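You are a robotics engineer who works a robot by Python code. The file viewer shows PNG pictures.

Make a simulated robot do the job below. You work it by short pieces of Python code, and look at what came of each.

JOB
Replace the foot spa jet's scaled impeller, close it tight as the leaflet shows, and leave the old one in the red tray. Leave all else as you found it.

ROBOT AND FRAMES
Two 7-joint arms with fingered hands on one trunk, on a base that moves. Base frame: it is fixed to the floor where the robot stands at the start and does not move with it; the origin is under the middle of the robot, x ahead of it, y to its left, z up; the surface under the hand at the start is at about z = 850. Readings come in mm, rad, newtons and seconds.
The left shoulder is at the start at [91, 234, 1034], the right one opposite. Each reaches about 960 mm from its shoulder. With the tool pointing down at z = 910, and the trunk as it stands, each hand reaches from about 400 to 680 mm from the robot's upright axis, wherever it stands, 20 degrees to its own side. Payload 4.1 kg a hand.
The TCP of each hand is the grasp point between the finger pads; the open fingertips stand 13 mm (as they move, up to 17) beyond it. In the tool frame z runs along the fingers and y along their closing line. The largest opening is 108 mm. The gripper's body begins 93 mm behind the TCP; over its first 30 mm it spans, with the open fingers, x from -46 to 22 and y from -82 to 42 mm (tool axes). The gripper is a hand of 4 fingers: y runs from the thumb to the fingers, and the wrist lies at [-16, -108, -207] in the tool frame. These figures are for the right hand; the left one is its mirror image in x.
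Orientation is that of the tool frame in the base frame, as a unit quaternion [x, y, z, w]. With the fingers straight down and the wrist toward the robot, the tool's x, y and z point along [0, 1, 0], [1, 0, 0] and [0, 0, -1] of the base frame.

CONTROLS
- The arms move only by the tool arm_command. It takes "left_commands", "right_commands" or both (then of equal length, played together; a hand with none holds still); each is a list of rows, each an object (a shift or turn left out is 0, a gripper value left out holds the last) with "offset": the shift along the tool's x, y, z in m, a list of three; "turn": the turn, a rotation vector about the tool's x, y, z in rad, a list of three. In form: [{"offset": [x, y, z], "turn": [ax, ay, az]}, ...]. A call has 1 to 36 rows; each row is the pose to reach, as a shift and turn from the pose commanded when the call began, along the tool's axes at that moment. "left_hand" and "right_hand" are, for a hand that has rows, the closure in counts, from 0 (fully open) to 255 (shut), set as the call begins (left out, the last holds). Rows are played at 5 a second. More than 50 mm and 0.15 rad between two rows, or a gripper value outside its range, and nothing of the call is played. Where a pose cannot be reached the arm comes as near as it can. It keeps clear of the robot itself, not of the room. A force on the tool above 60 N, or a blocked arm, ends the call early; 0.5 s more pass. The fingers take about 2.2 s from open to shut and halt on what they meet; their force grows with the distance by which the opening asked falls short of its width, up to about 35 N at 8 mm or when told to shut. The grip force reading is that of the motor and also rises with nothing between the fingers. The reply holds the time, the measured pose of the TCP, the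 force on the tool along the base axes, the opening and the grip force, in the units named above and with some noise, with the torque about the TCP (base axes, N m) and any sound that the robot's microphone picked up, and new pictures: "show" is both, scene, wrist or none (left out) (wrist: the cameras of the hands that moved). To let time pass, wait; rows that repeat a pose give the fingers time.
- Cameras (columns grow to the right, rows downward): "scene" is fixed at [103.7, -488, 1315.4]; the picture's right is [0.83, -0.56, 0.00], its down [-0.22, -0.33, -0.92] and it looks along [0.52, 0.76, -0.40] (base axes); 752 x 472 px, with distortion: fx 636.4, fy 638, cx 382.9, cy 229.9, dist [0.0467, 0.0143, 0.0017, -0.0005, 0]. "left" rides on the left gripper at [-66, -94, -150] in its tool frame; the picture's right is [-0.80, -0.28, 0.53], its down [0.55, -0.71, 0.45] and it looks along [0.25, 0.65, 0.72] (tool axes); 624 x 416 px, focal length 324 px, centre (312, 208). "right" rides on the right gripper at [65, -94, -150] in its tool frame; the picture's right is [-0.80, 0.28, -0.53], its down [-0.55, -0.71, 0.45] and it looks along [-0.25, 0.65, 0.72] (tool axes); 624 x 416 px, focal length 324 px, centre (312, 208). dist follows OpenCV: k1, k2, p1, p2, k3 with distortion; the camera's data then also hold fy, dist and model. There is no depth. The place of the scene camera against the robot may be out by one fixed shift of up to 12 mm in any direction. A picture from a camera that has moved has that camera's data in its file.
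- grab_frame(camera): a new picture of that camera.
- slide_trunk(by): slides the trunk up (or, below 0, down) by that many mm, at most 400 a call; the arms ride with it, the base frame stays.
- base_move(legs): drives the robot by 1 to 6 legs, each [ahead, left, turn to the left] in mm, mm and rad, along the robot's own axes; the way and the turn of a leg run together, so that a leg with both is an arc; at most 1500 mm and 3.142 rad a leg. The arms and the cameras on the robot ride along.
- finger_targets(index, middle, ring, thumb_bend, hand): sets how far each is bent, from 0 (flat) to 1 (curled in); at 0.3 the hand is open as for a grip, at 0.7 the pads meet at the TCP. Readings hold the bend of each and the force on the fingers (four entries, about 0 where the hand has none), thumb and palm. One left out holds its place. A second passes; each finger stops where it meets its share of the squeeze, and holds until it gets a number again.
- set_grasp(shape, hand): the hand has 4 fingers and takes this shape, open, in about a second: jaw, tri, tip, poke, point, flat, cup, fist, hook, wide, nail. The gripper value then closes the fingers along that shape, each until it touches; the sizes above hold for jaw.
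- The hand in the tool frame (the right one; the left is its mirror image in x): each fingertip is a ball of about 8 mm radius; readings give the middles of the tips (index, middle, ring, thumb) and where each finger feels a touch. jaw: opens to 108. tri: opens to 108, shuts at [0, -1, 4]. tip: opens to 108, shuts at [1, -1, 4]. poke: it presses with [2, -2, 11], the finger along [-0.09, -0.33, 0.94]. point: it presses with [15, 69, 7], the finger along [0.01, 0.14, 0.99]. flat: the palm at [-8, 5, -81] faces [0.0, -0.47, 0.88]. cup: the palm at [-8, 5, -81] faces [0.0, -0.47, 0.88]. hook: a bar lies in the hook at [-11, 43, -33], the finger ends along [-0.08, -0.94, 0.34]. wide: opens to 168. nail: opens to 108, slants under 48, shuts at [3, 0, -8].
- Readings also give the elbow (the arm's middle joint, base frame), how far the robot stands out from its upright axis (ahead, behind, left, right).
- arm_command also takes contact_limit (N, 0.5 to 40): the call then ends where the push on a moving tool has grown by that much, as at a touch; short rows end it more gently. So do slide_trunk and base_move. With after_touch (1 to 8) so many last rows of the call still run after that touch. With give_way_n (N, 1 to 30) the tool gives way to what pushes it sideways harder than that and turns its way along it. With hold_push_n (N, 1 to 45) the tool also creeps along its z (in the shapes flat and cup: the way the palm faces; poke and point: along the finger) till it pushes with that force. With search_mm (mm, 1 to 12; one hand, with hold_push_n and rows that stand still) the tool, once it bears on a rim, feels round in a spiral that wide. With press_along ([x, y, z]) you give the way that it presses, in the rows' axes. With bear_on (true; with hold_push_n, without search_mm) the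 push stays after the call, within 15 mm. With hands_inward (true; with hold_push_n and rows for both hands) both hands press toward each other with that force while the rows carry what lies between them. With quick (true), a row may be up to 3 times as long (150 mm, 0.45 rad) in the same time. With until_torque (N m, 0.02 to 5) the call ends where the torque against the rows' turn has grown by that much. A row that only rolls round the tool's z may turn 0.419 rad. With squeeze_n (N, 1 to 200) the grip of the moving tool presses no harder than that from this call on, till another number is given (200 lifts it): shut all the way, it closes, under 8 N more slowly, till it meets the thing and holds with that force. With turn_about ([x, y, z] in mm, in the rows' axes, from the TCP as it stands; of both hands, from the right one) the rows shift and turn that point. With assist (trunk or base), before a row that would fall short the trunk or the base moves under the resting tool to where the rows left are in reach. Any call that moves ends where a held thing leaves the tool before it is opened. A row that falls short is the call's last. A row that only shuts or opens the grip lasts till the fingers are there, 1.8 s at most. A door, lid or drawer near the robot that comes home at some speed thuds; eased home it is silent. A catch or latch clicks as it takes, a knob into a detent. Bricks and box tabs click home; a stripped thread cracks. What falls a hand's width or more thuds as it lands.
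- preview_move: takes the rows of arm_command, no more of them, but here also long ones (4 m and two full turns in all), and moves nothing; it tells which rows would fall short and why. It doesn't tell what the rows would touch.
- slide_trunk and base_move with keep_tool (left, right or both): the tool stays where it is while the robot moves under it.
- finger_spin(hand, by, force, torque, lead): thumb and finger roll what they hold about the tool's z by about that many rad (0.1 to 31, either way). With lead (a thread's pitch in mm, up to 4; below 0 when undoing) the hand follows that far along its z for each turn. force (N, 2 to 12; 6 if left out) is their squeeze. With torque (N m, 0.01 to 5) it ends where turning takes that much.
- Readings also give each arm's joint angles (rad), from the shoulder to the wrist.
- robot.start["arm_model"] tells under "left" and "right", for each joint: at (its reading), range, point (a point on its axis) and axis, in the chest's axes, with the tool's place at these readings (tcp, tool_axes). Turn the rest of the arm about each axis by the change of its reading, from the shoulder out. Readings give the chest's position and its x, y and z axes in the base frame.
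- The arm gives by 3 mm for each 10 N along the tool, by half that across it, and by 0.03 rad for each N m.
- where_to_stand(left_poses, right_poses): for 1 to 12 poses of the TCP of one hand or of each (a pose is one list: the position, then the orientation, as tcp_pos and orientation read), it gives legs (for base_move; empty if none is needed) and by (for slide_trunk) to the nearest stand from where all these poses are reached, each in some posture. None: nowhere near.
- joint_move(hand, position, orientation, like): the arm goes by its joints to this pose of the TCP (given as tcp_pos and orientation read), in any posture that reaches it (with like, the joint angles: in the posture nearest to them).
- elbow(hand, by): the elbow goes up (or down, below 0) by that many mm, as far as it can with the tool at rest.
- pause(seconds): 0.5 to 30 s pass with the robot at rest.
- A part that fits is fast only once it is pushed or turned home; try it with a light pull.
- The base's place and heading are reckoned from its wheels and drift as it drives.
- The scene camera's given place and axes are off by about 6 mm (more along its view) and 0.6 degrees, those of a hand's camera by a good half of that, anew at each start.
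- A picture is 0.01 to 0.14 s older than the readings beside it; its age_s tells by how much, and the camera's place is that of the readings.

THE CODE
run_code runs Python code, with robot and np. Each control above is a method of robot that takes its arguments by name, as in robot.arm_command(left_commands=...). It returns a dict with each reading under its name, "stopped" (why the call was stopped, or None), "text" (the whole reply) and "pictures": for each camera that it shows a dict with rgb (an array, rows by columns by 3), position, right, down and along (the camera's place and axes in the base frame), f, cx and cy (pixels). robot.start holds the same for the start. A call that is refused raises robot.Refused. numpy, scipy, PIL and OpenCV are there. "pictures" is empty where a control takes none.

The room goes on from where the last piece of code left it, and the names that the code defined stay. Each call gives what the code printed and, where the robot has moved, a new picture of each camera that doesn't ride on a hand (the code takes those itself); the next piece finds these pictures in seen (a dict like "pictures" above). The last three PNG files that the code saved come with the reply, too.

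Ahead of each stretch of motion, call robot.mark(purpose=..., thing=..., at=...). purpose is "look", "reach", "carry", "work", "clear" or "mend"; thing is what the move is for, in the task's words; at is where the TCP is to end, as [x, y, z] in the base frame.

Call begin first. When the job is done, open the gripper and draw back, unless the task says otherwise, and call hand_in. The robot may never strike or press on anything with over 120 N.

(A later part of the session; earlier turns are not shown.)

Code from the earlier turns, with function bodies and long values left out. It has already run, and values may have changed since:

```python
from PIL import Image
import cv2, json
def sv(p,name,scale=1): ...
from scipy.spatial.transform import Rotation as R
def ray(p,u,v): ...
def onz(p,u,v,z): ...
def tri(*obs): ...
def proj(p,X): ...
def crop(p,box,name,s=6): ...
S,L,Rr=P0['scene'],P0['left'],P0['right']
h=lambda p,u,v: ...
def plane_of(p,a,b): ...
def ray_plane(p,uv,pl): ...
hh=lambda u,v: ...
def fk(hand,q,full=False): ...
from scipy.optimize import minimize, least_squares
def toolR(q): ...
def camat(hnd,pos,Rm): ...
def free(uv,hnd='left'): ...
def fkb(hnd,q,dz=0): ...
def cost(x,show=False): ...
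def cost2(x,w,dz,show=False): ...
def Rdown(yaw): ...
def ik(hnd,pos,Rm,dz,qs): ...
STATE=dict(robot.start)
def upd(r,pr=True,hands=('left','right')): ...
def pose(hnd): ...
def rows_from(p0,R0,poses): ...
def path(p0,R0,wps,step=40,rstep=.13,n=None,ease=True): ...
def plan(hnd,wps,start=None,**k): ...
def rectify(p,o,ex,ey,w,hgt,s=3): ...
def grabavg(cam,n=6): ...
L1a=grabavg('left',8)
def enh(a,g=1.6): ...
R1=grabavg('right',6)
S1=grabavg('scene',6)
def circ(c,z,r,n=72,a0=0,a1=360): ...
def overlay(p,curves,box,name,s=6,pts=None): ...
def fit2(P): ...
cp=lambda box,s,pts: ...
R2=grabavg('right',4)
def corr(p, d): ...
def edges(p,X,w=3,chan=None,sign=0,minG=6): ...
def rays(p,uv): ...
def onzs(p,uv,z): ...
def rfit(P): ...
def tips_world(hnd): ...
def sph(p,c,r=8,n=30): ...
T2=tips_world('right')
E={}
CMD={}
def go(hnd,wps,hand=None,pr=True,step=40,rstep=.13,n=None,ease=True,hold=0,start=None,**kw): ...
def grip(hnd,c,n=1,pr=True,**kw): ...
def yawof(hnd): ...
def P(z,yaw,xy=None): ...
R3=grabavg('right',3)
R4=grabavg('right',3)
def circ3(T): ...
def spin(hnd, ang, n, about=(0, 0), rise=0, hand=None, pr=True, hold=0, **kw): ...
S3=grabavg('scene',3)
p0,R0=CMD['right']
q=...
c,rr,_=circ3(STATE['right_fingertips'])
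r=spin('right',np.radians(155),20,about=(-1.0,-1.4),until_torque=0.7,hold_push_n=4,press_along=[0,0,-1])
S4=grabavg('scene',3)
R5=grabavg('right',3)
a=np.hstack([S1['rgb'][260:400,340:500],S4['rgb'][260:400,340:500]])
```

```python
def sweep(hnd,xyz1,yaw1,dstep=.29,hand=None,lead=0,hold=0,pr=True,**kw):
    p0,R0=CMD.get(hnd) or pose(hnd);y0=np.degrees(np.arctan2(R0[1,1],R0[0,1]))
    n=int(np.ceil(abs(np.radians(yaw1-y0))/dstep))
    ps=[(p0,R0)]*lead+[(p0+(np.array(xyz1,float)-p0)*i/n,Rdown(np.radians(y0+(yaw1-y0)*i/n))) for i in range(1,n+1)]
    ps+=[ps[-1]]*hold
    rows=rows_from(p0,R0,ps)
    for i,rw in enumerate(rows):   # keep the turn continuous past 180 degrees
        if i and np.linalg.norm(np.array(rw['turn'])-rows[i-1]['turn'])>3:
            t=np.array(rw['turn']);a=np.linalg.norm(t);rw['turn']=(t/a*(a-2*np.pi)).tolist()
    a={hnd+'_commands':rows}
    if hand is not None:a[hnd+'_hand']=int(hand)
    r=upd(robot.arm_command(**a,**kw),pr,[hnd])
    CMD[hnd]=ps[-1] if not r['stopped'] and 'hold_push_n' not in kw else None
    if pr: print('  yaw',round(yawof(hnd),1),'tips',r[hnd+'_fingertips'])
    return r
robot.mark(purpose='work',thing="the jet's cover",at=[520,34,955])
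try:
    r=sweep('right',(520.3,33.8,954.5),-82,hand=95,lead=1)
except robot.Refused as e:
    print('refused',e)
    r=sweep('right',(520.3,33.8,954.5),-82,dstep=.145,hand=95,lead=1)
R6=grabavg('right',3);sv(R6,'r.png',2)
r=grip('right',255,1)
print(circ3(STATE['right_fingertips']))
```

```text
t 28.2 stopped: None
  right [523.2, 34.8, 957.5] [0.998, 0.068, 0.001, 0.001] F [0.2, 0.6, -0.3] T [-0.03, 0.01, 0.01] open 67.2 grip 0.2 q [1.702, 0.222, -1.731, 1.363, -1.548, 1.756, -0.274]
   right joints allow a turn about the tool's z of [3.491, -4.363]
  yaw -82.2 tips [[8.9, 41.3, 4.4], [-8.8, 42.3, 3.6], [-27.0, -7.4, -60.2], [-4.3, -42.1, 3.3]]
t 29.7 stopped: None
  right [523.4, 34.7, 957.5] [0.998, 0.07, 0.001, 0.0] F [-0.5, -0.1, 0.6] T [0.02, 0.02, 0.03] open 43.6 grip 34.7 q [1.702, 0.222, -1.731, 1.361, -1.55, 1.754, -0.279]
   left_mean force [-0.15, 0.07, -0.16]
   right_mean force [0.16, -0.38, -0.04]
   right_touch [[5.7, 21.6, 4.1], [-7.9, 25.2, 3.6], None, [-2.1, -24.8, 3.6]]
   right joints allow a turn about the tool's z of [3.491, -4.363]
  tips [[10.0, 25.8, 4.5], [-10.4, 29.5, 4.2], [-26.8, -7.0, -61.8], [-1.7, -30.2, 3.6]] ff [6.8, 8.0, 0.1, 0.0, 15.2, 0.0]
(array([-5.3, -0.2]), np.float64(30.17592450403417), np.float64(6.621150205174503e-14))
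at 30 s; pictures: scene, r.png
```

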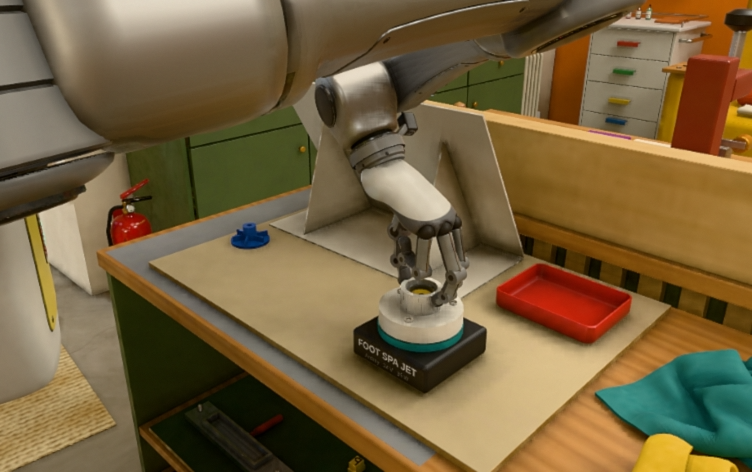

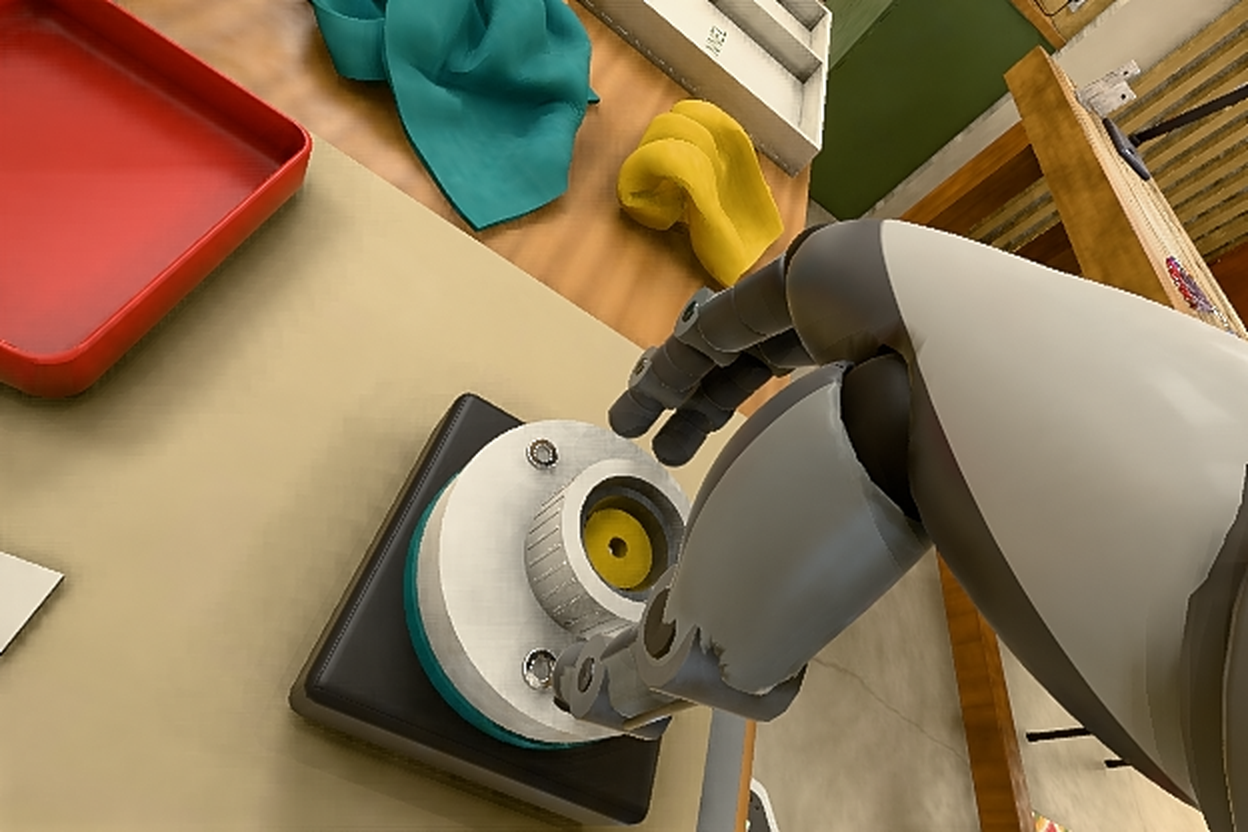

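```python
CMD['right']=None
def nuthole(p,u,v,w=7):
    img=np.asarray(p['rgb'],float);g=img[...,0]+img[...,1]
    u0,v0=int(round(u)),int(round(v));sub=g[v0-w:v0+w+1,u0-w:u0+w+1]
    hi=np.percentile(sub,75);lo=sub.min();m=np.clip((hi-sub)/(hi-lo)*2-.5,0,1)
    yy,xx=np.mgrid[-w:w+1,-w:w+1];m*=(xx**2+yy**2<=w*w)
    return u0+(m*xx).sum()/m.sum(),v0+(m*yy).sum()/m.sum()
V={'R1':R1,'R2':R2,'R3':R3,'R4':R4,'R5':R5,'R6':R6}
OBS=[]
for k,(u,v) in dict(R2=(535,596),R4=(614,544),R5=(607,548),R6=(618,546)).items():
    OBS.append((k,'nut',nuthole(V[k],u/2-.25,v/2-.25),.3))
OBS.append(('R1','nut',(69.0,224.2),.4))
for k,nm,u,v in [('R1','sc',172,298),('R2','sc',96,573),('R4','sc',77,517),('R6','sc',63,577),('R5','sc',997,721),
   ('R1','mat',547,253),('R2','mat',88,18),('R1','cloth',498,496),('R2','cloth',482,303),('R4','cloth',518,240),('R6','cloth',478,230),
   ('R1','gus',20,220),('R5','gus',815,645)]:
    OBS.append((k,nm,hh(u,v),.8))
def mosaic(items,name,w=14,s=9,cols=5):
    tiles=[]
    for p,(u,v),lab in items:
        M=np.array([[1/s,0,u-w],[0,1/s,v-w]],float)
        t=cv2.warpAffine(np.asarray(p['rgb']).astype(np.uint8),M,(2*w*s,2*w*s),flags=cv2.INTER_CUBIC|cv2.WARP_INVERSE_MAP).copy()
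        cv2.drawMarker(t,(w*s,w*s),(255,0,255),cv2.MARKER_CROSS,14,1);cv2.putText(t,lab,(3,14),0,.5,(0,255,0),1);tiles.append(t)
    while len(tiles)%cols: tiles.append(np.zeros_like(tiles[0]))
    Image.fromarray(np.vstack([np.hstack(tiles[i:i+cols]) for i in range(0,len(tiles),cols)])).save(name)
mosaic([(V[k],uv,k+nm) for k,nm,uv,_ in OBS],'a.png')
def bundle(OBS,V,cams,pos_sig=.5,rot_sig=1.5,pr=True):
    names=sorted(set(o[1] for o in OBS));views=sorted(set(o[0] for o in OBS))
    X0=np.array([tri(*[(V[k],*uv) for k,n,uv,_ in OBS if n==nm])[0] for nm in names]);cn=list(cams)
    def unpack(x):
        D=dict(zip(cn,x[:6*len(cn)].reshape(-1,6)));Ev=dict(zip(views,x[6*len(cn):6*len(cn)+6*len(views)].reshape(-1,6)))
        return D,Ev,dict(zip(names,x[6*len(cn)+6*len(views):].reshape(-1,3)))
    def f(x):
        D,Ev,X=unpack(x);cv_={k:corr(V[k],D[k[0]]+Ev[k]) for k in views}
        r=[(proj(cv_[k],X[n])[0]-uv)/s for k,n,uv,s in OBS]
        r+=[D[c]/np.array(cams[c]) for c in cn]+[Ev[k]/(np.array([pos_sig]*3+[rot_sig]*3)*(.05 if k[0]=='S' else 1)) for k in views]
        return np.concatenate(r)
    s=least_squares(f,np.r_[np.zeros(6*len(cn)+6*len(views)),X0.ravel()],loss='soft_l1',f_scale=1.5)
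    D,Ev,X=unpack(s.x);sd=unpack(np.sqrt(np.diag(np.linalg.inv(s.jac.T@s.jac))))
    if pr:
        for c in cn: print(c,D[c],'+-',sd[0][c])
        for n in names: print(n,X[n],'+-',sd[2][n])
        print([(o[0],o[1],np.round(s.fun[2*i:2*i+2]*o[3],1).tolist()) for i,o in enumerate(OBS) if np.abs(s.fun[2*i:2*i+2]).max()>1.3])
    return D,X
D,X=bundle(OBS,V,{'R':[3,3,3,6,6,6]})
```

```text
R [ 10.7  18.7   0.5  78.  -32.4   2. ] +- [ 5.3  4.1  3.  22.6 11.6  5.4]
cloth [ 649.9 -117.3  882.3] +- [ 2.   5.6 11. ]
gus [ 29813256.6  36076686.9 -49790466.6] +- [3.4e+11 4.1e+11 5.6e+11]
mat [870.4 -43.2 901. ] +- [ 5.6  6.7 12.5]
nut [518.8  33.5 955.7] +- [0.5 0.7 7.1]
sc [627.  108.3 894.7] +- [ 3.9  1.2 11.8]
[('R1', 'nut', [-0.1, 0.6]), ('R1', 'sc', [-0.4, 1.5]), ('R2', 'sc', [1.4, 0.3]), ('R4', 'sc', [-0.3, -1.1]), ('R6', 'sc', [-1.4, -0.8]), ('R5', 'sc', [-100.6, -50.9]), ('R1', 'cloth', [1.6, -3.1]), ('R5', 'gus', [-36.9, -0.7])]
at 30 s; pictures: a.png
```

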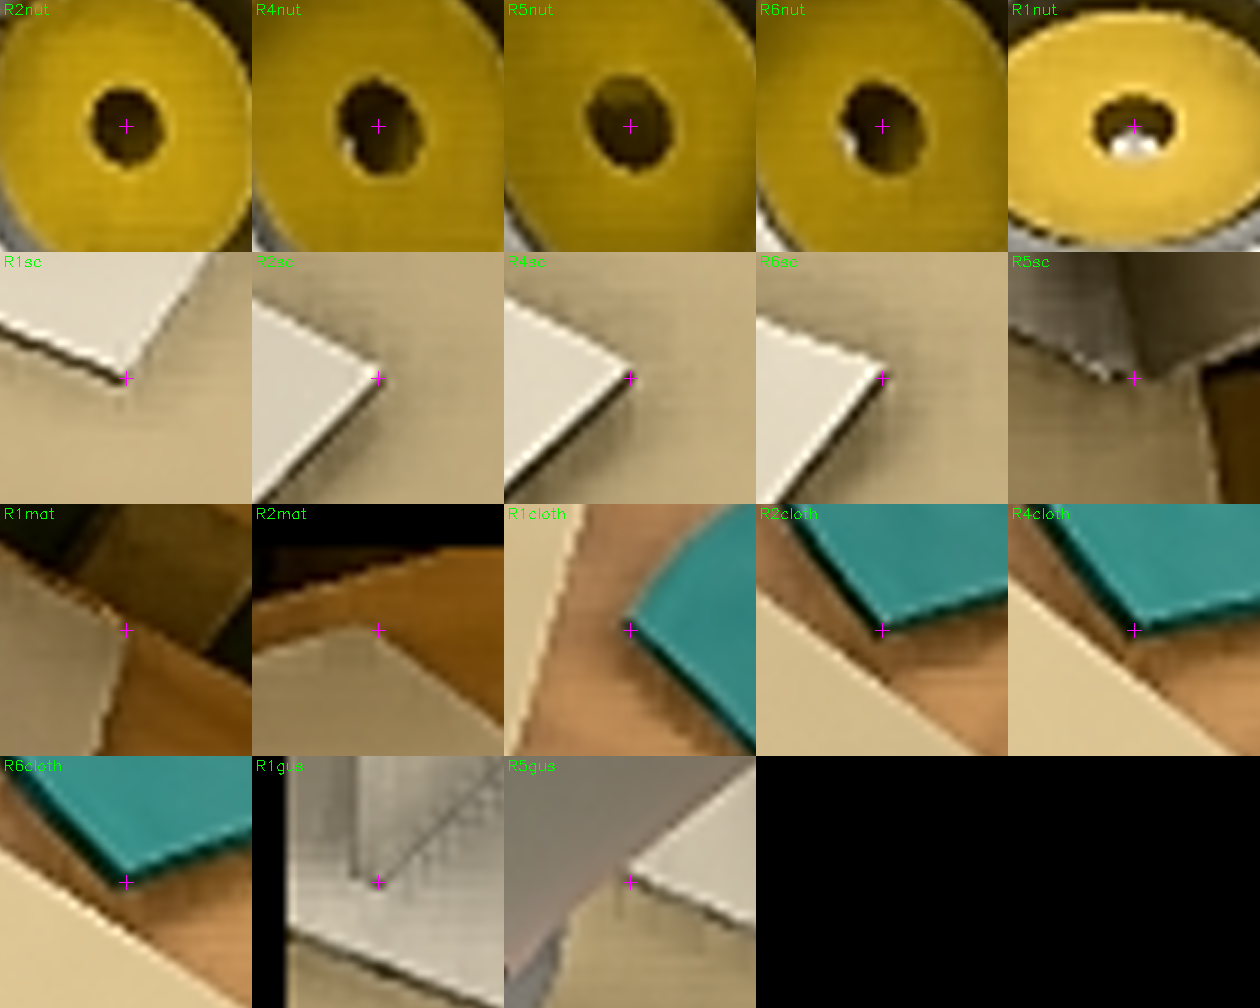

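```python
V.update(S1=S1,L0=L,L1=L1a,S0=S)
OBS=[o for o in OBS if o[1]=='nut']
for k,nm,u,v,s in [('R1','sc',172,296.5,.6),('R2','sc',97,573,.6),('R4','sc',77,517,.6),('R6','sc',63.5,576,.6),('R5','sc',814,642,.7),('L0','sc',1102,538,.7),
   ('R1','mat',548,253,1),('R2','mat',86,17,1.5),('L0','mat',1075,104,1),('S0','mat',1341,610,1),
   ('R1','cloth',499,494,.7),('R2','cloth',482.5,301,.7),('R4','cloth',519,238,.7),('R6','cloth',478,228,.7),('S1','cloth',1194,784,1),
   ('R1','gus',19,221,1),('L0','gus',957,630,1),('S0','gus',832,553,1),
   ('S0','snl',539,448,.7),('R5','snl',772,168,.7),('S0','gl',609,467,1),('R5','gl',787,233,1),('S0','gt',652,230,1),('R5','gt',1083,70,1),
   ('R5','imp',735,117,.6),('S0','imp',498.6,450.3,.5),('S0','nut',842.3,588.5,.6),('L1','nut',704.5,719,.6),
   ('S0','matNL',299,524,1),('L1','matNL',563,219,1),('S0','tabNL',196,502,1),('L1','tabNL',526,131,1),
   ('R1','matNR',397,803,.7),('S1','matNR',962,986,1e3)]:
    OBS.append((k,nm,hh(u,v),s))
OBS=[o for o in OBS if o[1]!='matNR']
mosaic([(V[k],uv,k+nm) for k,nm,uv,_ in OBS[5:]],'a.png',w=12,s=8,cols=7)
PRI={'R':[3,3,3,6,6,6],'L':[3,3,3,6,6,6],'S':[8,8,10,10,10,10]}
D,X=bundle(OBS,V,PRI)
```

```text
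R [-0.1  8.1  0.1  8.2 -5.3  3.3] +- [1.4 1.3 1.8 4.3 3.3 3.2]
L [-0.3 -3.   3.6 -5.8 -1.3 -3. ] +- [2.2 2.4 2.5 4.3 4.1 4.1]
S [ 4.5 -1.  -1.4 -4.9  0.5 -4.7] +- [4.1 4.7 4.9 5.4 5.1 4.3]
cloth [ 646.2 -131.6  855. ] +- [1.  1.4 2.8]
gl [573.  445.6 856.9] +- [ 4.5 12.3  6.9]
gt [ 628.5  452.8 1062.5] +- [ 4.7 11.5  3.3]
gus [627.2 189.  867.4] +- [1.3 1.3 3.4]
imp [479.3 465.1 889.2] +- [2.2 7.8 4.5]
mat [886.  -65.3 861.9] +- [2.8 1.8 3.6]
matNL [314.4 485.5 856.7] +- [3.  2.9 3.5]
nut [518.5  33.7 944.1] +- [0.4 0.4 2.3]
sc [636.6 107.1 865.5] +- [1.  0.7 3.3]
snl [533.8 506.5 862.9] +- [ 3.3 10.6  5.7]
tabNL [258.8 591.1 848.9] +- [3.6 3.5 3.8]
[('R5', 'sc', [-22.8, -11.6])]
at 30 s; pictures: a.png
```

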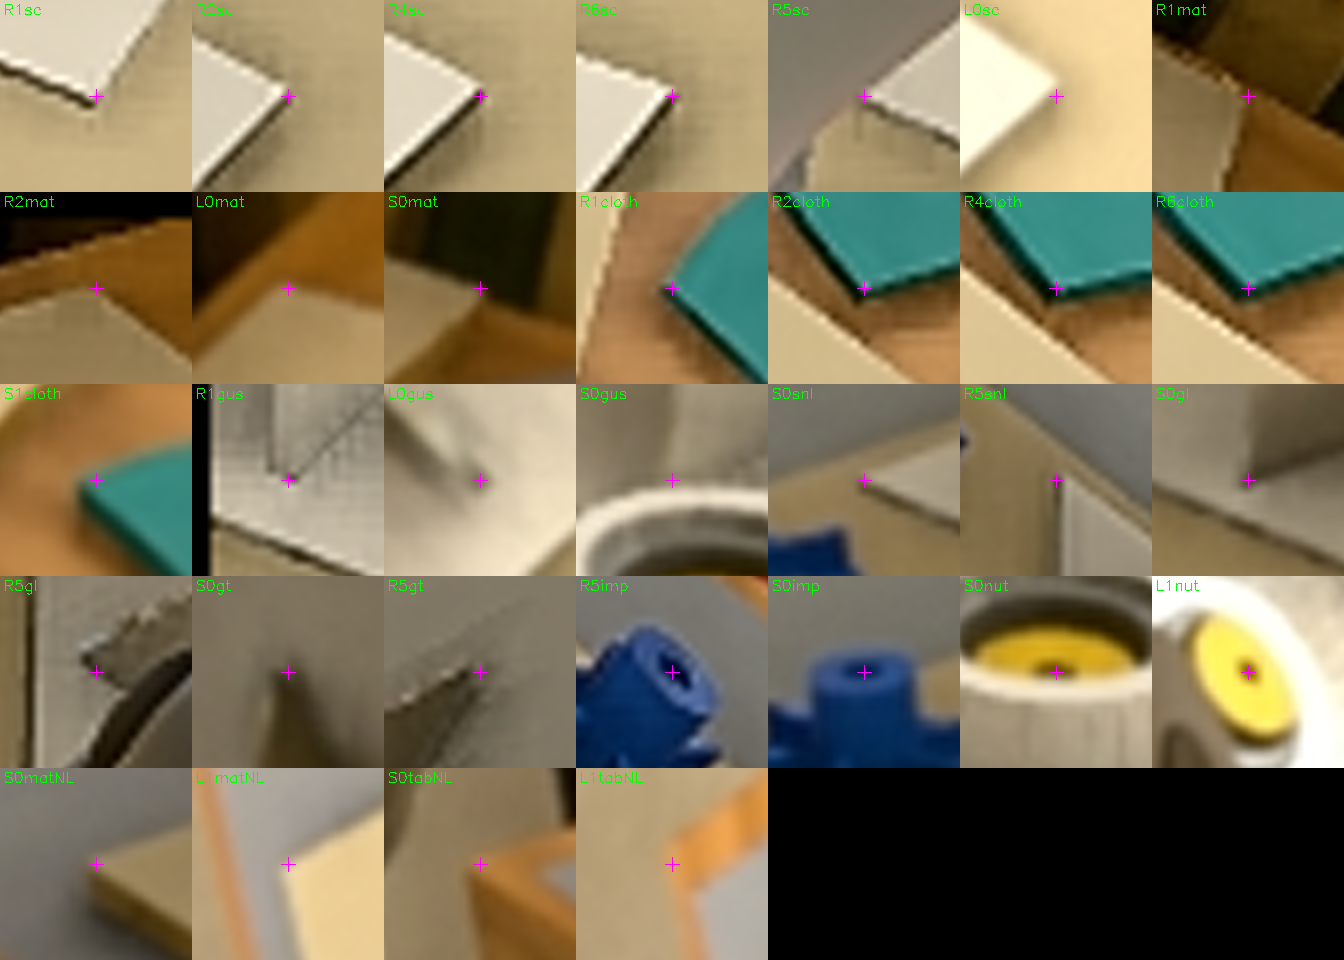

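```python
OBS=[o for o in OBS if not(o[0]=='R5' and o[1]=='sc')]
KNOWN=[('R2',T2[0],(317.9,198.3),1.5),('R2',T2[1],(339.6,213.3),1.5)]
def bundle(OBS,V,cams,pos_sig=.4,rot_sig=1.5,pr=True,extra=None):
    names=sorted(set(o[1] for o in OBS));views=sorted(set(o[0] for o in OBS)|set(o[0] for o in KNOWN))
    X0=np.array([tri(*[(V[k],*uv) for k,n,uv,_ in OBS if n==nm])[0] for nm in names]);cn=list(cams)
    def unpack(x):
        D=dict(zip(cn,x[:6*len(cn)].reshape(-1,6)));Ev=dict(zip(views,x[6*len(cn):6*len(cn)+6*len(views)].reshape(-1,6)))
        return D,Ev,dict(zip(names,x[6*len(cn)+6*len(views):].reshape(-1,3)))
    def f(x):
        D,Ev,X=unpack(x);cv_={k:corr(V[k],D[k[0]]+Ev[k]) for k in views}
        r=[(proj(cv_[k],X[n])[0]-uv)/s for k,n,uv,s in OBS]
        r+=[(proj(corr(V[k],D[k[0]]),Xk)[0]-uv)/s for k,Xk,uv,s in KNOWN]
        r+=[D[c]/np.array(cams[c]) for c in cn]+[Ev[k]/(np.array([pos_sig]*3+[rot_sig]*3)*(.05 if k[0]=='S' else 1)) for k in views]
        if extra: r.append(np.array(extra(X)))
        return np.concatenate(r)
    s=least_squares(f,np.r_[np.zeros(6*len(cn)+6*len(views)),X0.ravel()],loss='soft_l1',f_scale=2)
    D,Ev,X=unpack(s.x);sd=unpack(np.sqrt(np.diag(np.linalg.inv(s.jac.T@s.jac))))
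    if pr:
        for c in cn: print(c,D[c],'+-',sd[0][c])
        for n in names: print(n,X[n],'+-',sd[2][n])
        print([(o[0],o[1],np.round(s.fun[2*i:2*i+2]*o[3],1).tolist()) for i,o in enumerate(OBS) if np.abs(s.fun[2*i:2*i+2]).max()>1.3])
    return D,X
flat=lambda X:[(X['mat'][2]-X['matNL'][2])/1,(X['sc'][2]-X['snl'][2])/.7,(X['sc'][2]-X['gus'][2])/1,(X['sc'][2]-X['gl'][2])/1,(X['sc'][2]-X['mat'][2]-2.5)/1]
D,X=bundle(OBS,V,PRI,extra=flat)
C=lambda p,c:corr(p,D[c])
for z in (950,954,958): print(z,rfit(onzs(C(R1,'R'),E['R1k'],z)),rfit(onzs(C(R2,'R'),E['R2k'],z)))
for z in (926,930,934): print(z,rfit(onzs(C(R1,'R'),E['R1c'],z)),rfit(onzs(C(R2,'R'),E['R2c'],z)))
S5=grabavg('scene',4);R7=grabavg('right',3)
AX=X['nut'][:2].copy()
overlay(C(S5,'S'),[circ(AX,955.5,24.8),circ(AX,931.5,50.3)]+[sph(S5,t,7) for t in tips_world('right')],(360,240,480,360),'a.png',9)
overlay(C(R7,'R'),[circ(AX,955.5,24.8),circ(AX,931.5,50.3)]+[sph(R7,t,7) for t in tips_world('right')],(190,190,370,390),'b.png',5)
```

```text
R [-0.4  5.8 -2.6  2.9 -0.  -1. ] +- [0.9 0.9 1.1 3.4 2.9 2.8]
L [-1.4 -3.   3.  -5.9 -1.4 -3.1] +- [2.1 2.1 1.9 3.8 3.9 3.7]
S [ 2.5 -3.6 -2.5 -6.5  3.8 -0.1] +- [3.4 4.  4.3 4.7 4.  3.1]
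cloth [ 646.  -132.5  855.4] +- [0.9 1.2 1.7]
gl [571.4 435.9 863.7] +- [2.4 4.7 2.2]
gt [ 625.   441.8 1066.5] +- [4.  9.4 2.1]
gus [628.5 190.  864.5] +- [1.1 1.1 2.1]
imp [480.5 463.7 891.3] +- [1.9 5.7 2.8]
mat [887.6 -66.3 860.9] +- [2.  1.5 1.9]
matNL [315.8 484.3 860.6] +- [2.6 2.6 2. ]
nut [518.5  33.7 945.6] +- [0.3 0.4 1.1]
sc [637.3 107.3 863.9] +- [0.8 0.6 2. ]
snl [536.  507.5 863.9] +- [2.2 4.7 2.1]
tabNL [260.6 589.7 852.4] +- [3.  3.2 2.7]
[('S0', 'gus', [-1.0, 2.3])]
950 ([519.96, 34.9], np.float64(19.52), 0.09) ([517.7, 31.03], np.float64(19.67), 0.06)
954 ([518.51, 33.74], np.float64(19.28), 0.08) ([518.46, 33.2], np.float64(19.31), 0.06)
958 ([517.06, 32.58], np.float64(19.03), 0.08) ([519.22, 35.37], np.float64(18.94), 0.06)
926 ([519.61, 34.64], np.float64(51.63), 0.08) ([518.01, 31.83], np.float64(51.77), 0.16)
930 ([518.27, 33.56], np.float64(51.02), 0.08) ([518.69, 33.77], np.float64(50.91), 0.16)
934 ([516.92, 32.49], np.float64(50.42), 0.08) ([519.37, 35.71], np.float64(50.05), 0.16)
at 30 s; pictures: a.png, b.png
```

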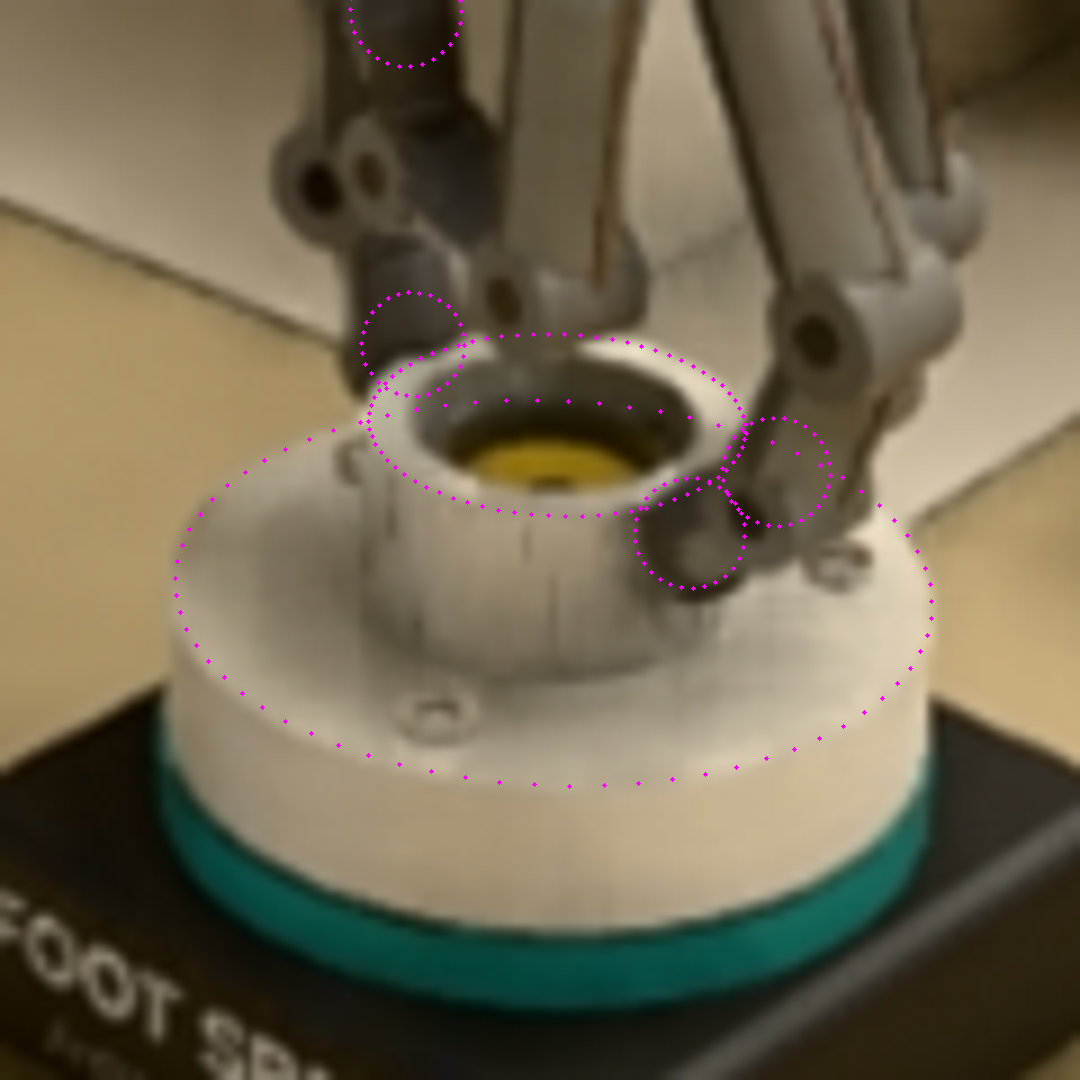

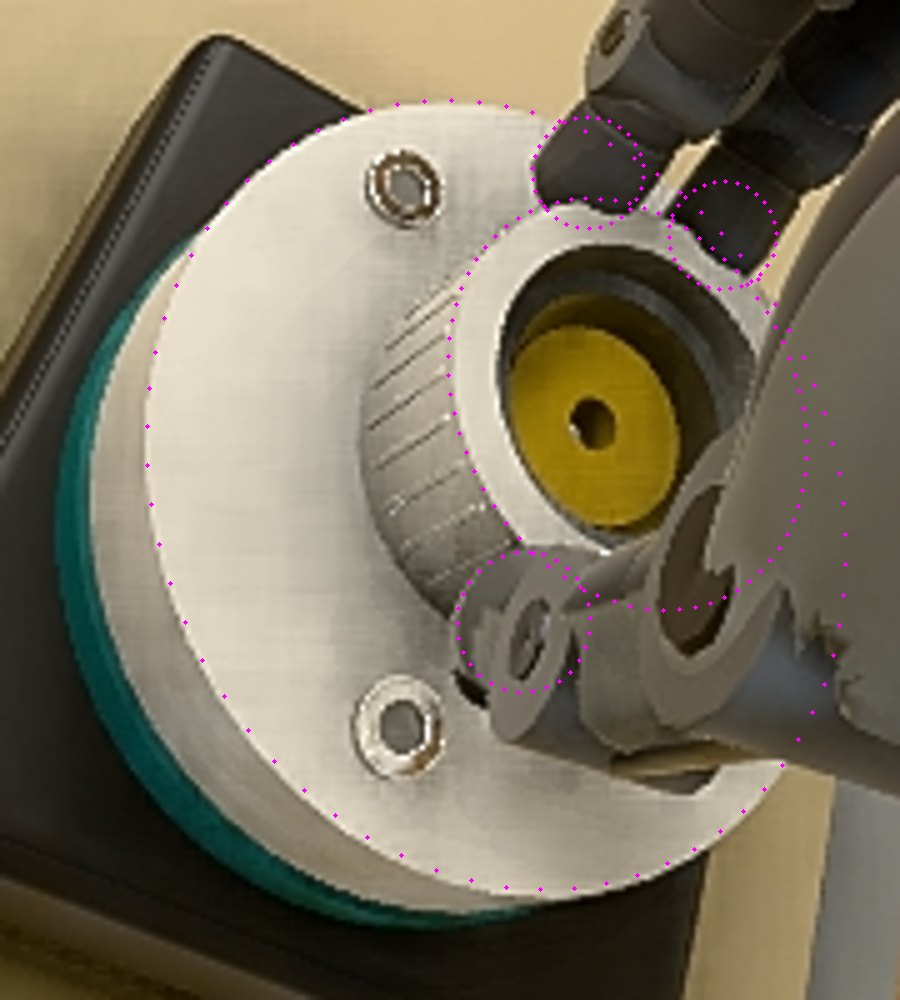

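```python
robot.mark(purpose='work',thing="the jet's cover",at=[518.5,33.7,950])
p0,R0=pose('right');tg=P(950,-82)
r=upd(robot.arm_command(right_commands=rows_from(p0,R0,[(p0,R0),((p0+tg[0])/2,tg[1]),tg]),right_hand=115),True,['right']);CMD['right']=tg
r=grip('right',255,1)
r=sweep('right',(AX[0],AX[1],950),95,dstep=.22,until_torque=0.7,hold_push_n=4,press_along=[0,0,-1])
S4=grabavg('scene',3);R8=grabavg('right',3)
a=np.hstack([S1['rgb'][260:400,340:500],S4['rgb'][260:400,340:500]]);Image.fromarray(a).resize((1600,700),Image.BICUBIC).save('a.png')
```

```text
t 31.7 stopped: None
  right [517.4, 33.6, 948.6] [0.998, 0.07, 0.001, 0.0] F [0.5, -0.8, 0.4] T [-0.01, 0.03, 0.0] open 58.8 grip 0.0 q [1.689, 0.216, -1.738, 1.374, -1.555, 1.747, -0.264]
   right joints allow a turn about the tool's z of [3.491, -4.363]
t 33.2 stopped: None
  right [516.9, 33.8, 947.8] [0.998, 0.07, 0.001, 0.0] F [-1.4, 2.0, 1.1] T [0.03, 0.04, -0.02] open 37.4 grip 35.1 q [1.689, 0.216, -1.737, 1.374, -1.555, 1.745, -0.264]
   left_mean force [-0.05, -0.14, 0.0]
   right_mean force [-0.56, 0.01, -0.12]
   right_touch [[9.0, 23.7, 4.3], [-7.9, 22.7, 4.1], None, [-2.6, -23.9, 2.6]]
   right joints allow a turn about the tool's z of [3.491, -4.363]
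  tips [[10.0, 28.5, 4.0], [-10.7, 28.0, 3.9], [-27.5, -7.3, -64.5], [-1.3, -28.2, 2.7]] ff [17.5, 14.8, 0.0, 0.0, 34.5, 0.1]
t 36.7 stopped: None
  right [518.4, 32.0, 950.4] [-0.047, 0.999, 0.001, 0.001] F [2.6, 0.8, -5.5] T [-0.05, -0.06, -0.05] open 34.2 grip 35.1 q [2.086, 0.377, -2.368, 1.691, -2.477, -0.37, -1.984]
   right_touch [[9.9, 22.9, 4.7], [-7.4, 22.9, 4.0], None, [-2.0, -24.0, 2.6]]
   right joints allow a turn about the tool's z of [6.283, -1.396]
  yaw 95.4 tips [[10.0, 28.5, 4.0], [-9.6, 27.1, 3.5], [-26.8, -3.9, -71.5], [-1.7, -29.2, 3.7]]
at 37 s; pictures: scene, a.png
```

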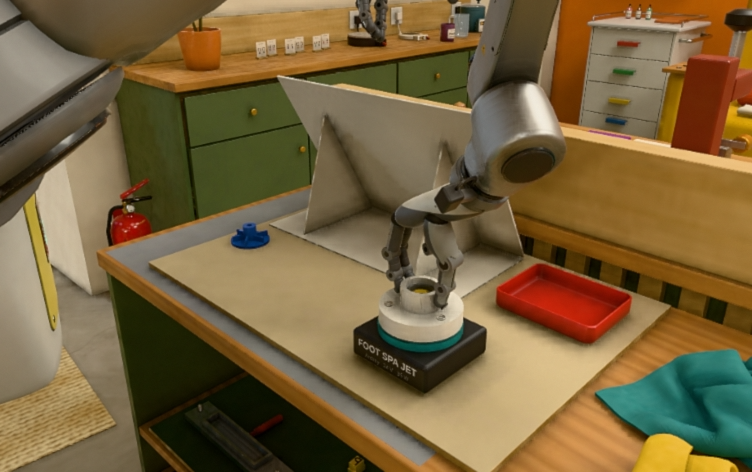

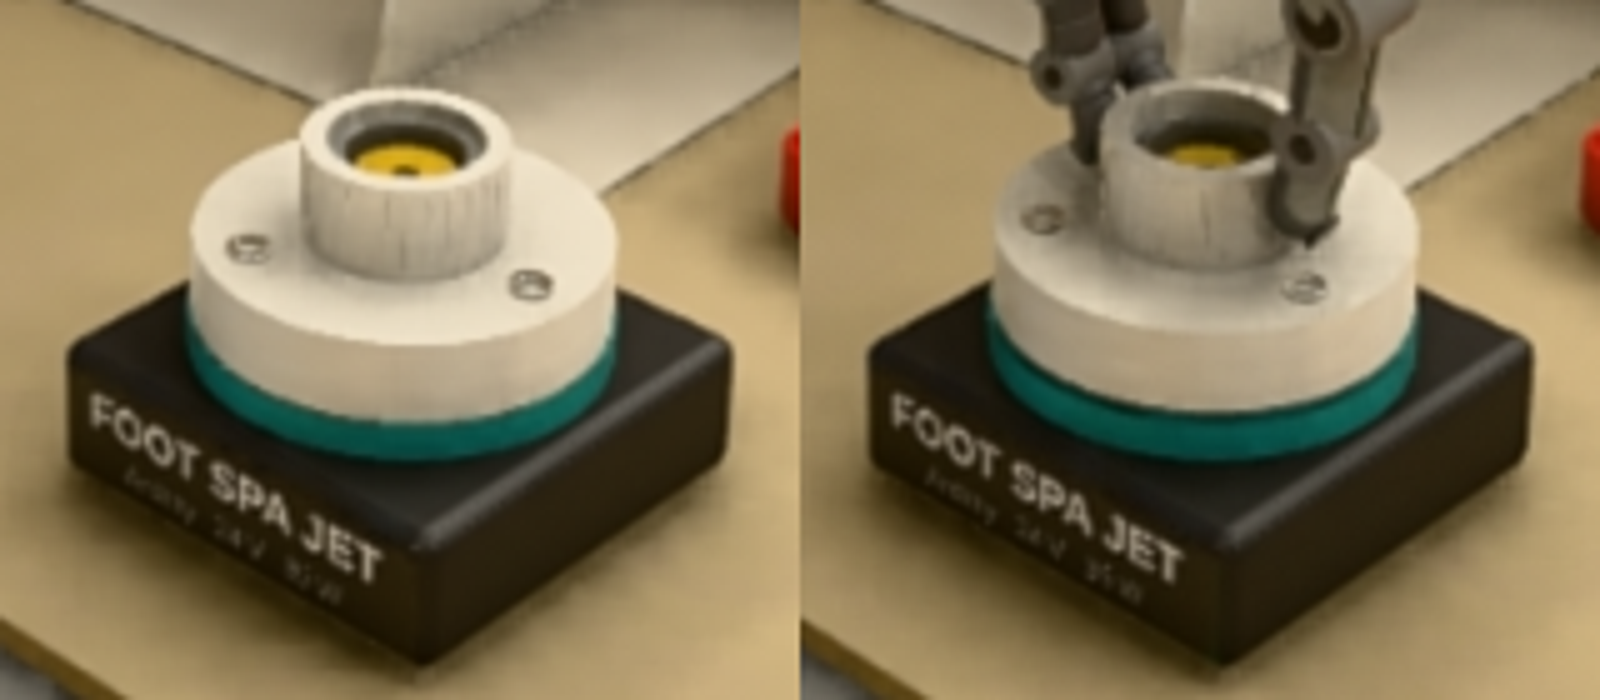

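```python
def relax(hnd):
    p,Rm=pose(hnd);F=np.array(STATE[hnd+'_wrist_force']);CMD[hnd]=(p-0.35*F*(np.abs(F)>1.5),Rm)
relax('right')
r=sweep('right',(AX[0],AX[1],951),-82,hand=105,lead=1)
r=grip('right',255,1)
r=sweep('right',(AX[0],AX[1],951),95,dstep=.22,until_torque=0.7,hold_push_n=4,press_along=[0,0,-1])
S4=grabavg('scene',3);R8=grabavg('right',3)
a=np.hstack([S1['rgb'][260:400,340:500],S4['rgb'][260:400,340:500]]);Image.fromarray(a).resize((1600,700),Image.BICUBIC).save('a.png')
```

```text
t 41.4 stopped: None
  right [518.3, 35.7, 950.6] [0.998, 0.064, -0.002, 0.002] F [-0.5, 0.6, 0.3] T [-0.02, 0.01, 0.0] open 64.0 grip 0.1 q [1.662, 0.209, -1.705, 1.349, -1.58, 1.782, -0.265]
   right joints allow a turn about the tool's z of [3.491, -4.363]
  yaw -82.7 tips [[8.8, 38.6, 4.0], [-10.1, 38.7, 3.5], [-27.5, -7.5, -60.0], [-3.7, -40.2, 2.4]]
t 43.1 stopped: None
  right [517.4, 35.0, 950.4] [0.998, 0.068, -0.003, 0.002] F [0.5, -0.4, 0.4] T [0.0, 0.0, 0.05] open 36.5 grip 35.4 q [1.662, 0.213, -1.707, 1.354, -1.583, 1.778, -0.269]
   left_mean force [0.19, 0.06, -0.01]
   right_mean force [-0.15, -0.66, 0.0]
   right_touch [[7.4, 24.7, 3.2], [-8.1, 24.3, 3.9], None, [-2.6, -23.3, 3.4]]
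   right joints allow a turn about the tool's z of [3.491, -4.363]
  tips [[10.6, 28.4, 3.4], [-10.0, 28.7, 4.5], [-27.2, -7.2, -65.7], [-1.4, -28.0, 3.5]] ff [16.3, 16.9, 0.0, 0.0, 33.8, 0.1]
t 46.6 stopped: None
  right [517.2, 33.0, 952.7] [-0.045, 0.999, -0.003, -0.002] F [-3.9, -3.0, -5.1] T [0.05, 0.03, -0.02] open 33.6 grip 35.1 q [2.098, 0.349, -2.4, 1.677, -2.414, -0.391, -2.018]
   right_touch [[8.3, 23.0, 3.8], [-9.0, 23.0, 3.7], None, [-2.3, -24.0, 2.8]]
   right joints allow a turn about the tool's z of [6.283, -1.396]
  yaw 95.2 tips [[10.8, 26.7, 3.7], [-9.3, 27.1, 4.1], [-27.5, -4.0, -70.8], [-2.4, -29.1, 3.4]]
at 47 s; pictures: scene, a.png
```

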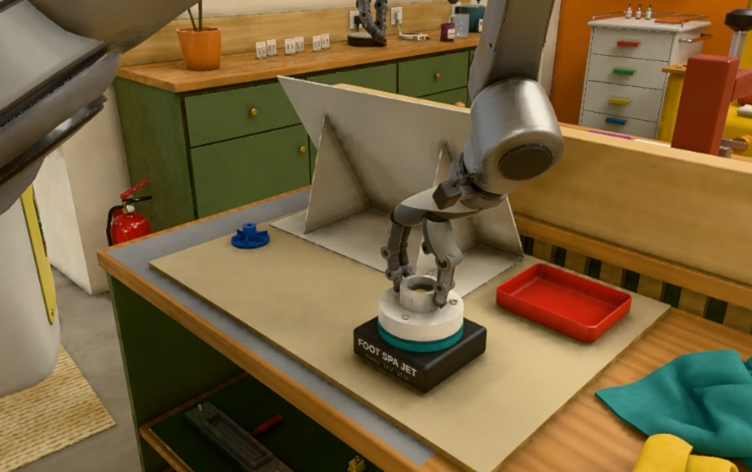

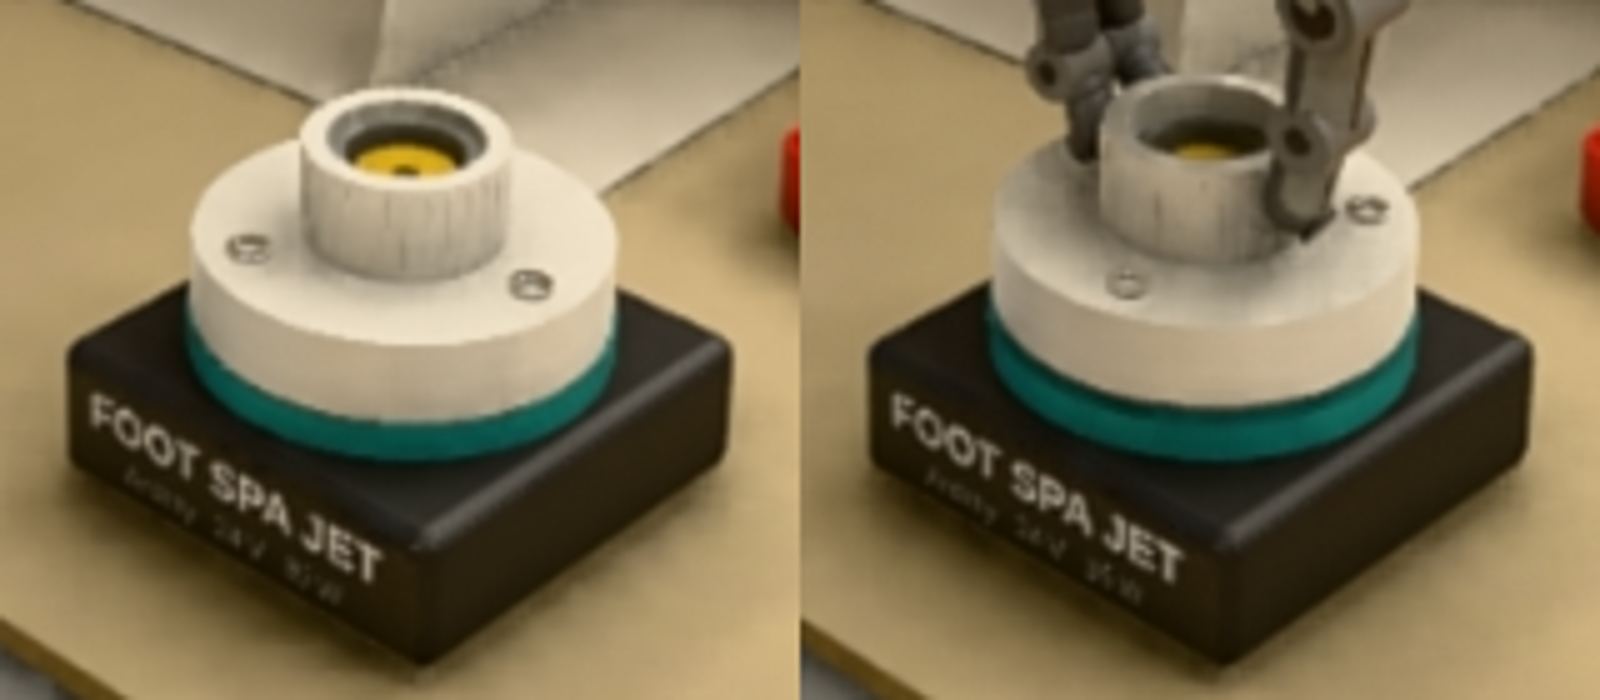

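```python
relax('right')
r=sweep('right',(AX[0],AX[1],952),-82,hand=105,lead=1)
r=grip('right',255,1)
r=sweep('right',(AX[0],AX[1],952),95,dstep=.22,until_torque=0.7,hold_push_n=4,press_along=[0,0,-1])
S4=grabavg('scene',3);R8=grabavg('right',3)
a=np.hstack([S1['rgb'][240:400,340:500],S4['rgb'][240:400,340:500]]);Image.fromarray(a).resize((1600,800),Image.BICUBIC).save('a.png')
```

```text
t 51.0 stopped: None
  right [519.9, 34.4, 951.6] [0.998, 0.064, 0.002, -0.002] F [0.0, 0.7, -0.1] T [0.02, 0.01, 0.0] open 62.9 grip 0.1 q [1.669, 0.223, -1.696, 1.37, -1.581, 1.782, -0.255]
   right joints allow a turn about the tool's z of [3.491, -4.538]
  yaw -82.7 tips [[9.7, 39.2, 4.0], [-10.5, 39.6, 3.6], [-26.9, -7.8, -60.1], [-4.2, -40.3, 1.8]]
t 52.7 stopped: None
  right [519.5, 35.9, 951.0] [0.998, 0.068, 0.003, -0.001] F [-0.6, -0.6, -0.2] T [0.01, 0.01, 0.01] open 36.4 grip 34.9 q [1.667, 0.223, -1.698, 1.37, -1.585, 1.78, -0.26]
   left_mean force [-0.01, -0.27, -0.02]
   right_mean force [-0.13, -0.41, -0.11]
   right_touch [[7.8, 24.4, 4.6], [-9.4, 25.4, 3.9], None, [-2.2, -22.5, 2.6]]
   right joints allow a turn about the tool's z of [3.491, -4.363]
  tips [[10.8, 28.1, 3.9], [-11.1, 29.5, 3.9], [-26.8, -7.1, -65.6], [-1.7, -27.8, 2.4]] ff [13.8, 15.3, 0.0, 0.0, 33.2, 0.0]
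t 56.2 stopped: None
  right [516.6, 34.0, 953.3] [-0.042, 0.999, 0.001, 0.0] F [-2.6, -0.4, -3.1] T [-0.03, -0.03, -0.03] open 34.5 grip 34.9 q [2.105, 0.361, -2.396, 1.688, -2.402, -0.389, -2.033]
   right_touch [[7.6, 23.2, 4.2], [-7.5, 23.7, 4.2], None, [-2.9, -23.7, 3.4]]
   right joints allow a turn about the tool's z of [6.283, -1.396]
  yaw 94.8 tips [[9.7, 26.8, 3.2], [-10.2, 27.3, 3.7], [-26.3, -4.8, -70.7], [-2.2, -29.0, 2.3]]
at 56 s; pictures: scene, a.png
```

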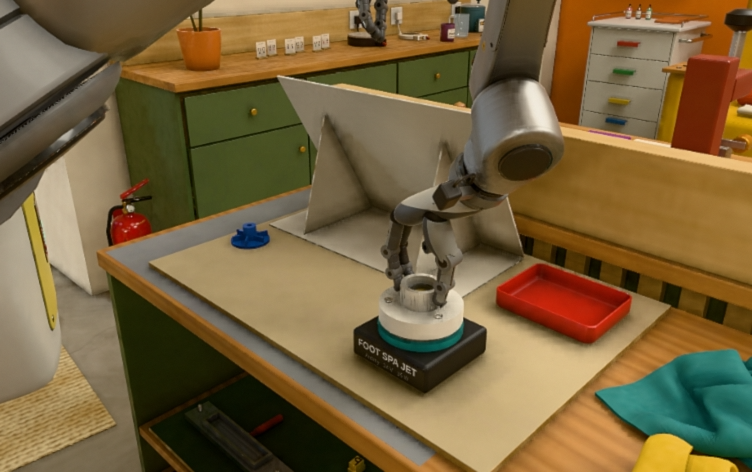

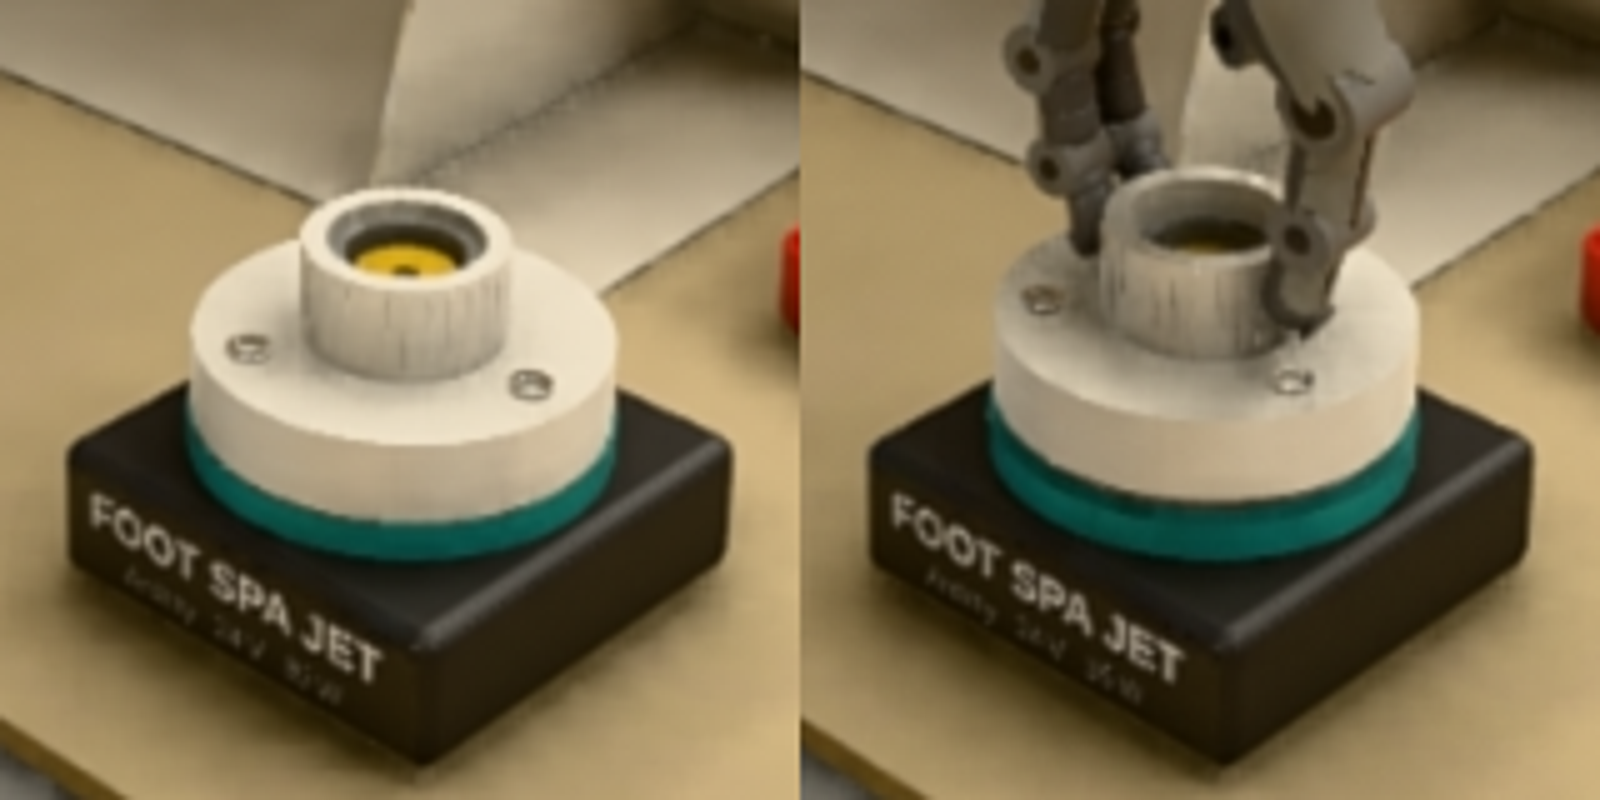

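```python
relax('right')
r=sweep('right',(AX[0],AX[1],953.5),-82,hand=105,lead=1)
r=grip('right',255,1)
r=sweep('right',(AX[0],AX[1],953.5),20,dstep=.22,until_torque=0.7,hold_push_n=4,press_along=[0,0,-1])
if STATE['right_tcp_pos'][2]<958 and not r['stopped']:
    relax('right')
    r=sweep('right',(AX[0],AX[1],CMD['right'][0][2]),95,dstep=.22,until_torque=0.7,hold_push_n=4,press_along=[0,0,-1])
S4=grabavg('scene',3);R8=grabavg('right',3)
a=np.hstack([S1['rgb'][240:400,340:500],S4['rgb'][240:400,340:500]]);Image.fromarray(a).resize((1600,800),Image.BICUBIC).save('a.png')
```

```text
t 60.1 stopped: None
  right [519.1, 32.8, 954.4] [0.998, 0.065, 0.0, 0.0] F [-0.3, 0.0, 0.0] T [0.01, 0.03, -0.01] open 63.4 grip 0.0 q [1.682, 0.22, -1.723, 1.363, -1.559, 1.765, -0.264]
   right joints allow a turn about the tool's z of [3.491, -4.363]
  yaw -82.5 tips [[10.0, 38.9, 4.4], [-10.5, 40.2, 3.3], [-26.8, -7.9, -59.9], [-3.8, -39.7, 3.1]]
t 61.8 stopped: None
  right [518.4, 35.2, 954.4] [0.998, 0.068, -0.001, 0.001] F [-0.4, 0.8, -0.6] T [0.03, -0.03, -0.04] open 37.4 grip 35.1 q [1.684, 0.22, -1.721, 1.367, -1.562, 1.763, -0.265]
   left_mean force [-0.07, -0.02, 0.17]
   right_mean force [-0.03, -0.29, 0.21]
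   right_touch [[7.1, 23.6, 4.5], [-6.7, 24.9, 3.2], None, [-1.3, -23.8, 2.8]]
   right joints allow a turn about the tool's z of [3.491, -4.363]
  tips [[10.2, 28.4, 4.8], [-9.4, 29.6, 3.7], [-26.7, -7.6, -65.1], [-2.0, -27.4, 2.5]] ff [16.6, 18.8, 0.0, 0.0, 33.7, 0.0]
t 64.2 stopped: None
  right [518.4, 34.6, 962.5] [0.576, 0.818, -0.001, -0.002] F [-3.0, -0.7, -0.5] T [-0.05, 0.09, 0.05] open 34.9 grip 34.9 q [1.829, 0.538, -1.864, 1.967, -2.246, 0.967, -1.337]
   right_touch [[8.8, 23.3, 4.5], [-6.7, 25.6, 4.0], None, [-1.1, -23.3, 3.1]]
   right joints allow a turn about the tool's z of [5.236, -2.618]
  yaw 19.7 tips [[10.6, 27.4, 3.8], [-9.4, 29.6, 3.7], [-26.6, -4.9, -71.2], [-1.8, -29.3, 3.2]]
at 64 s; pictures: scene, a.png
```

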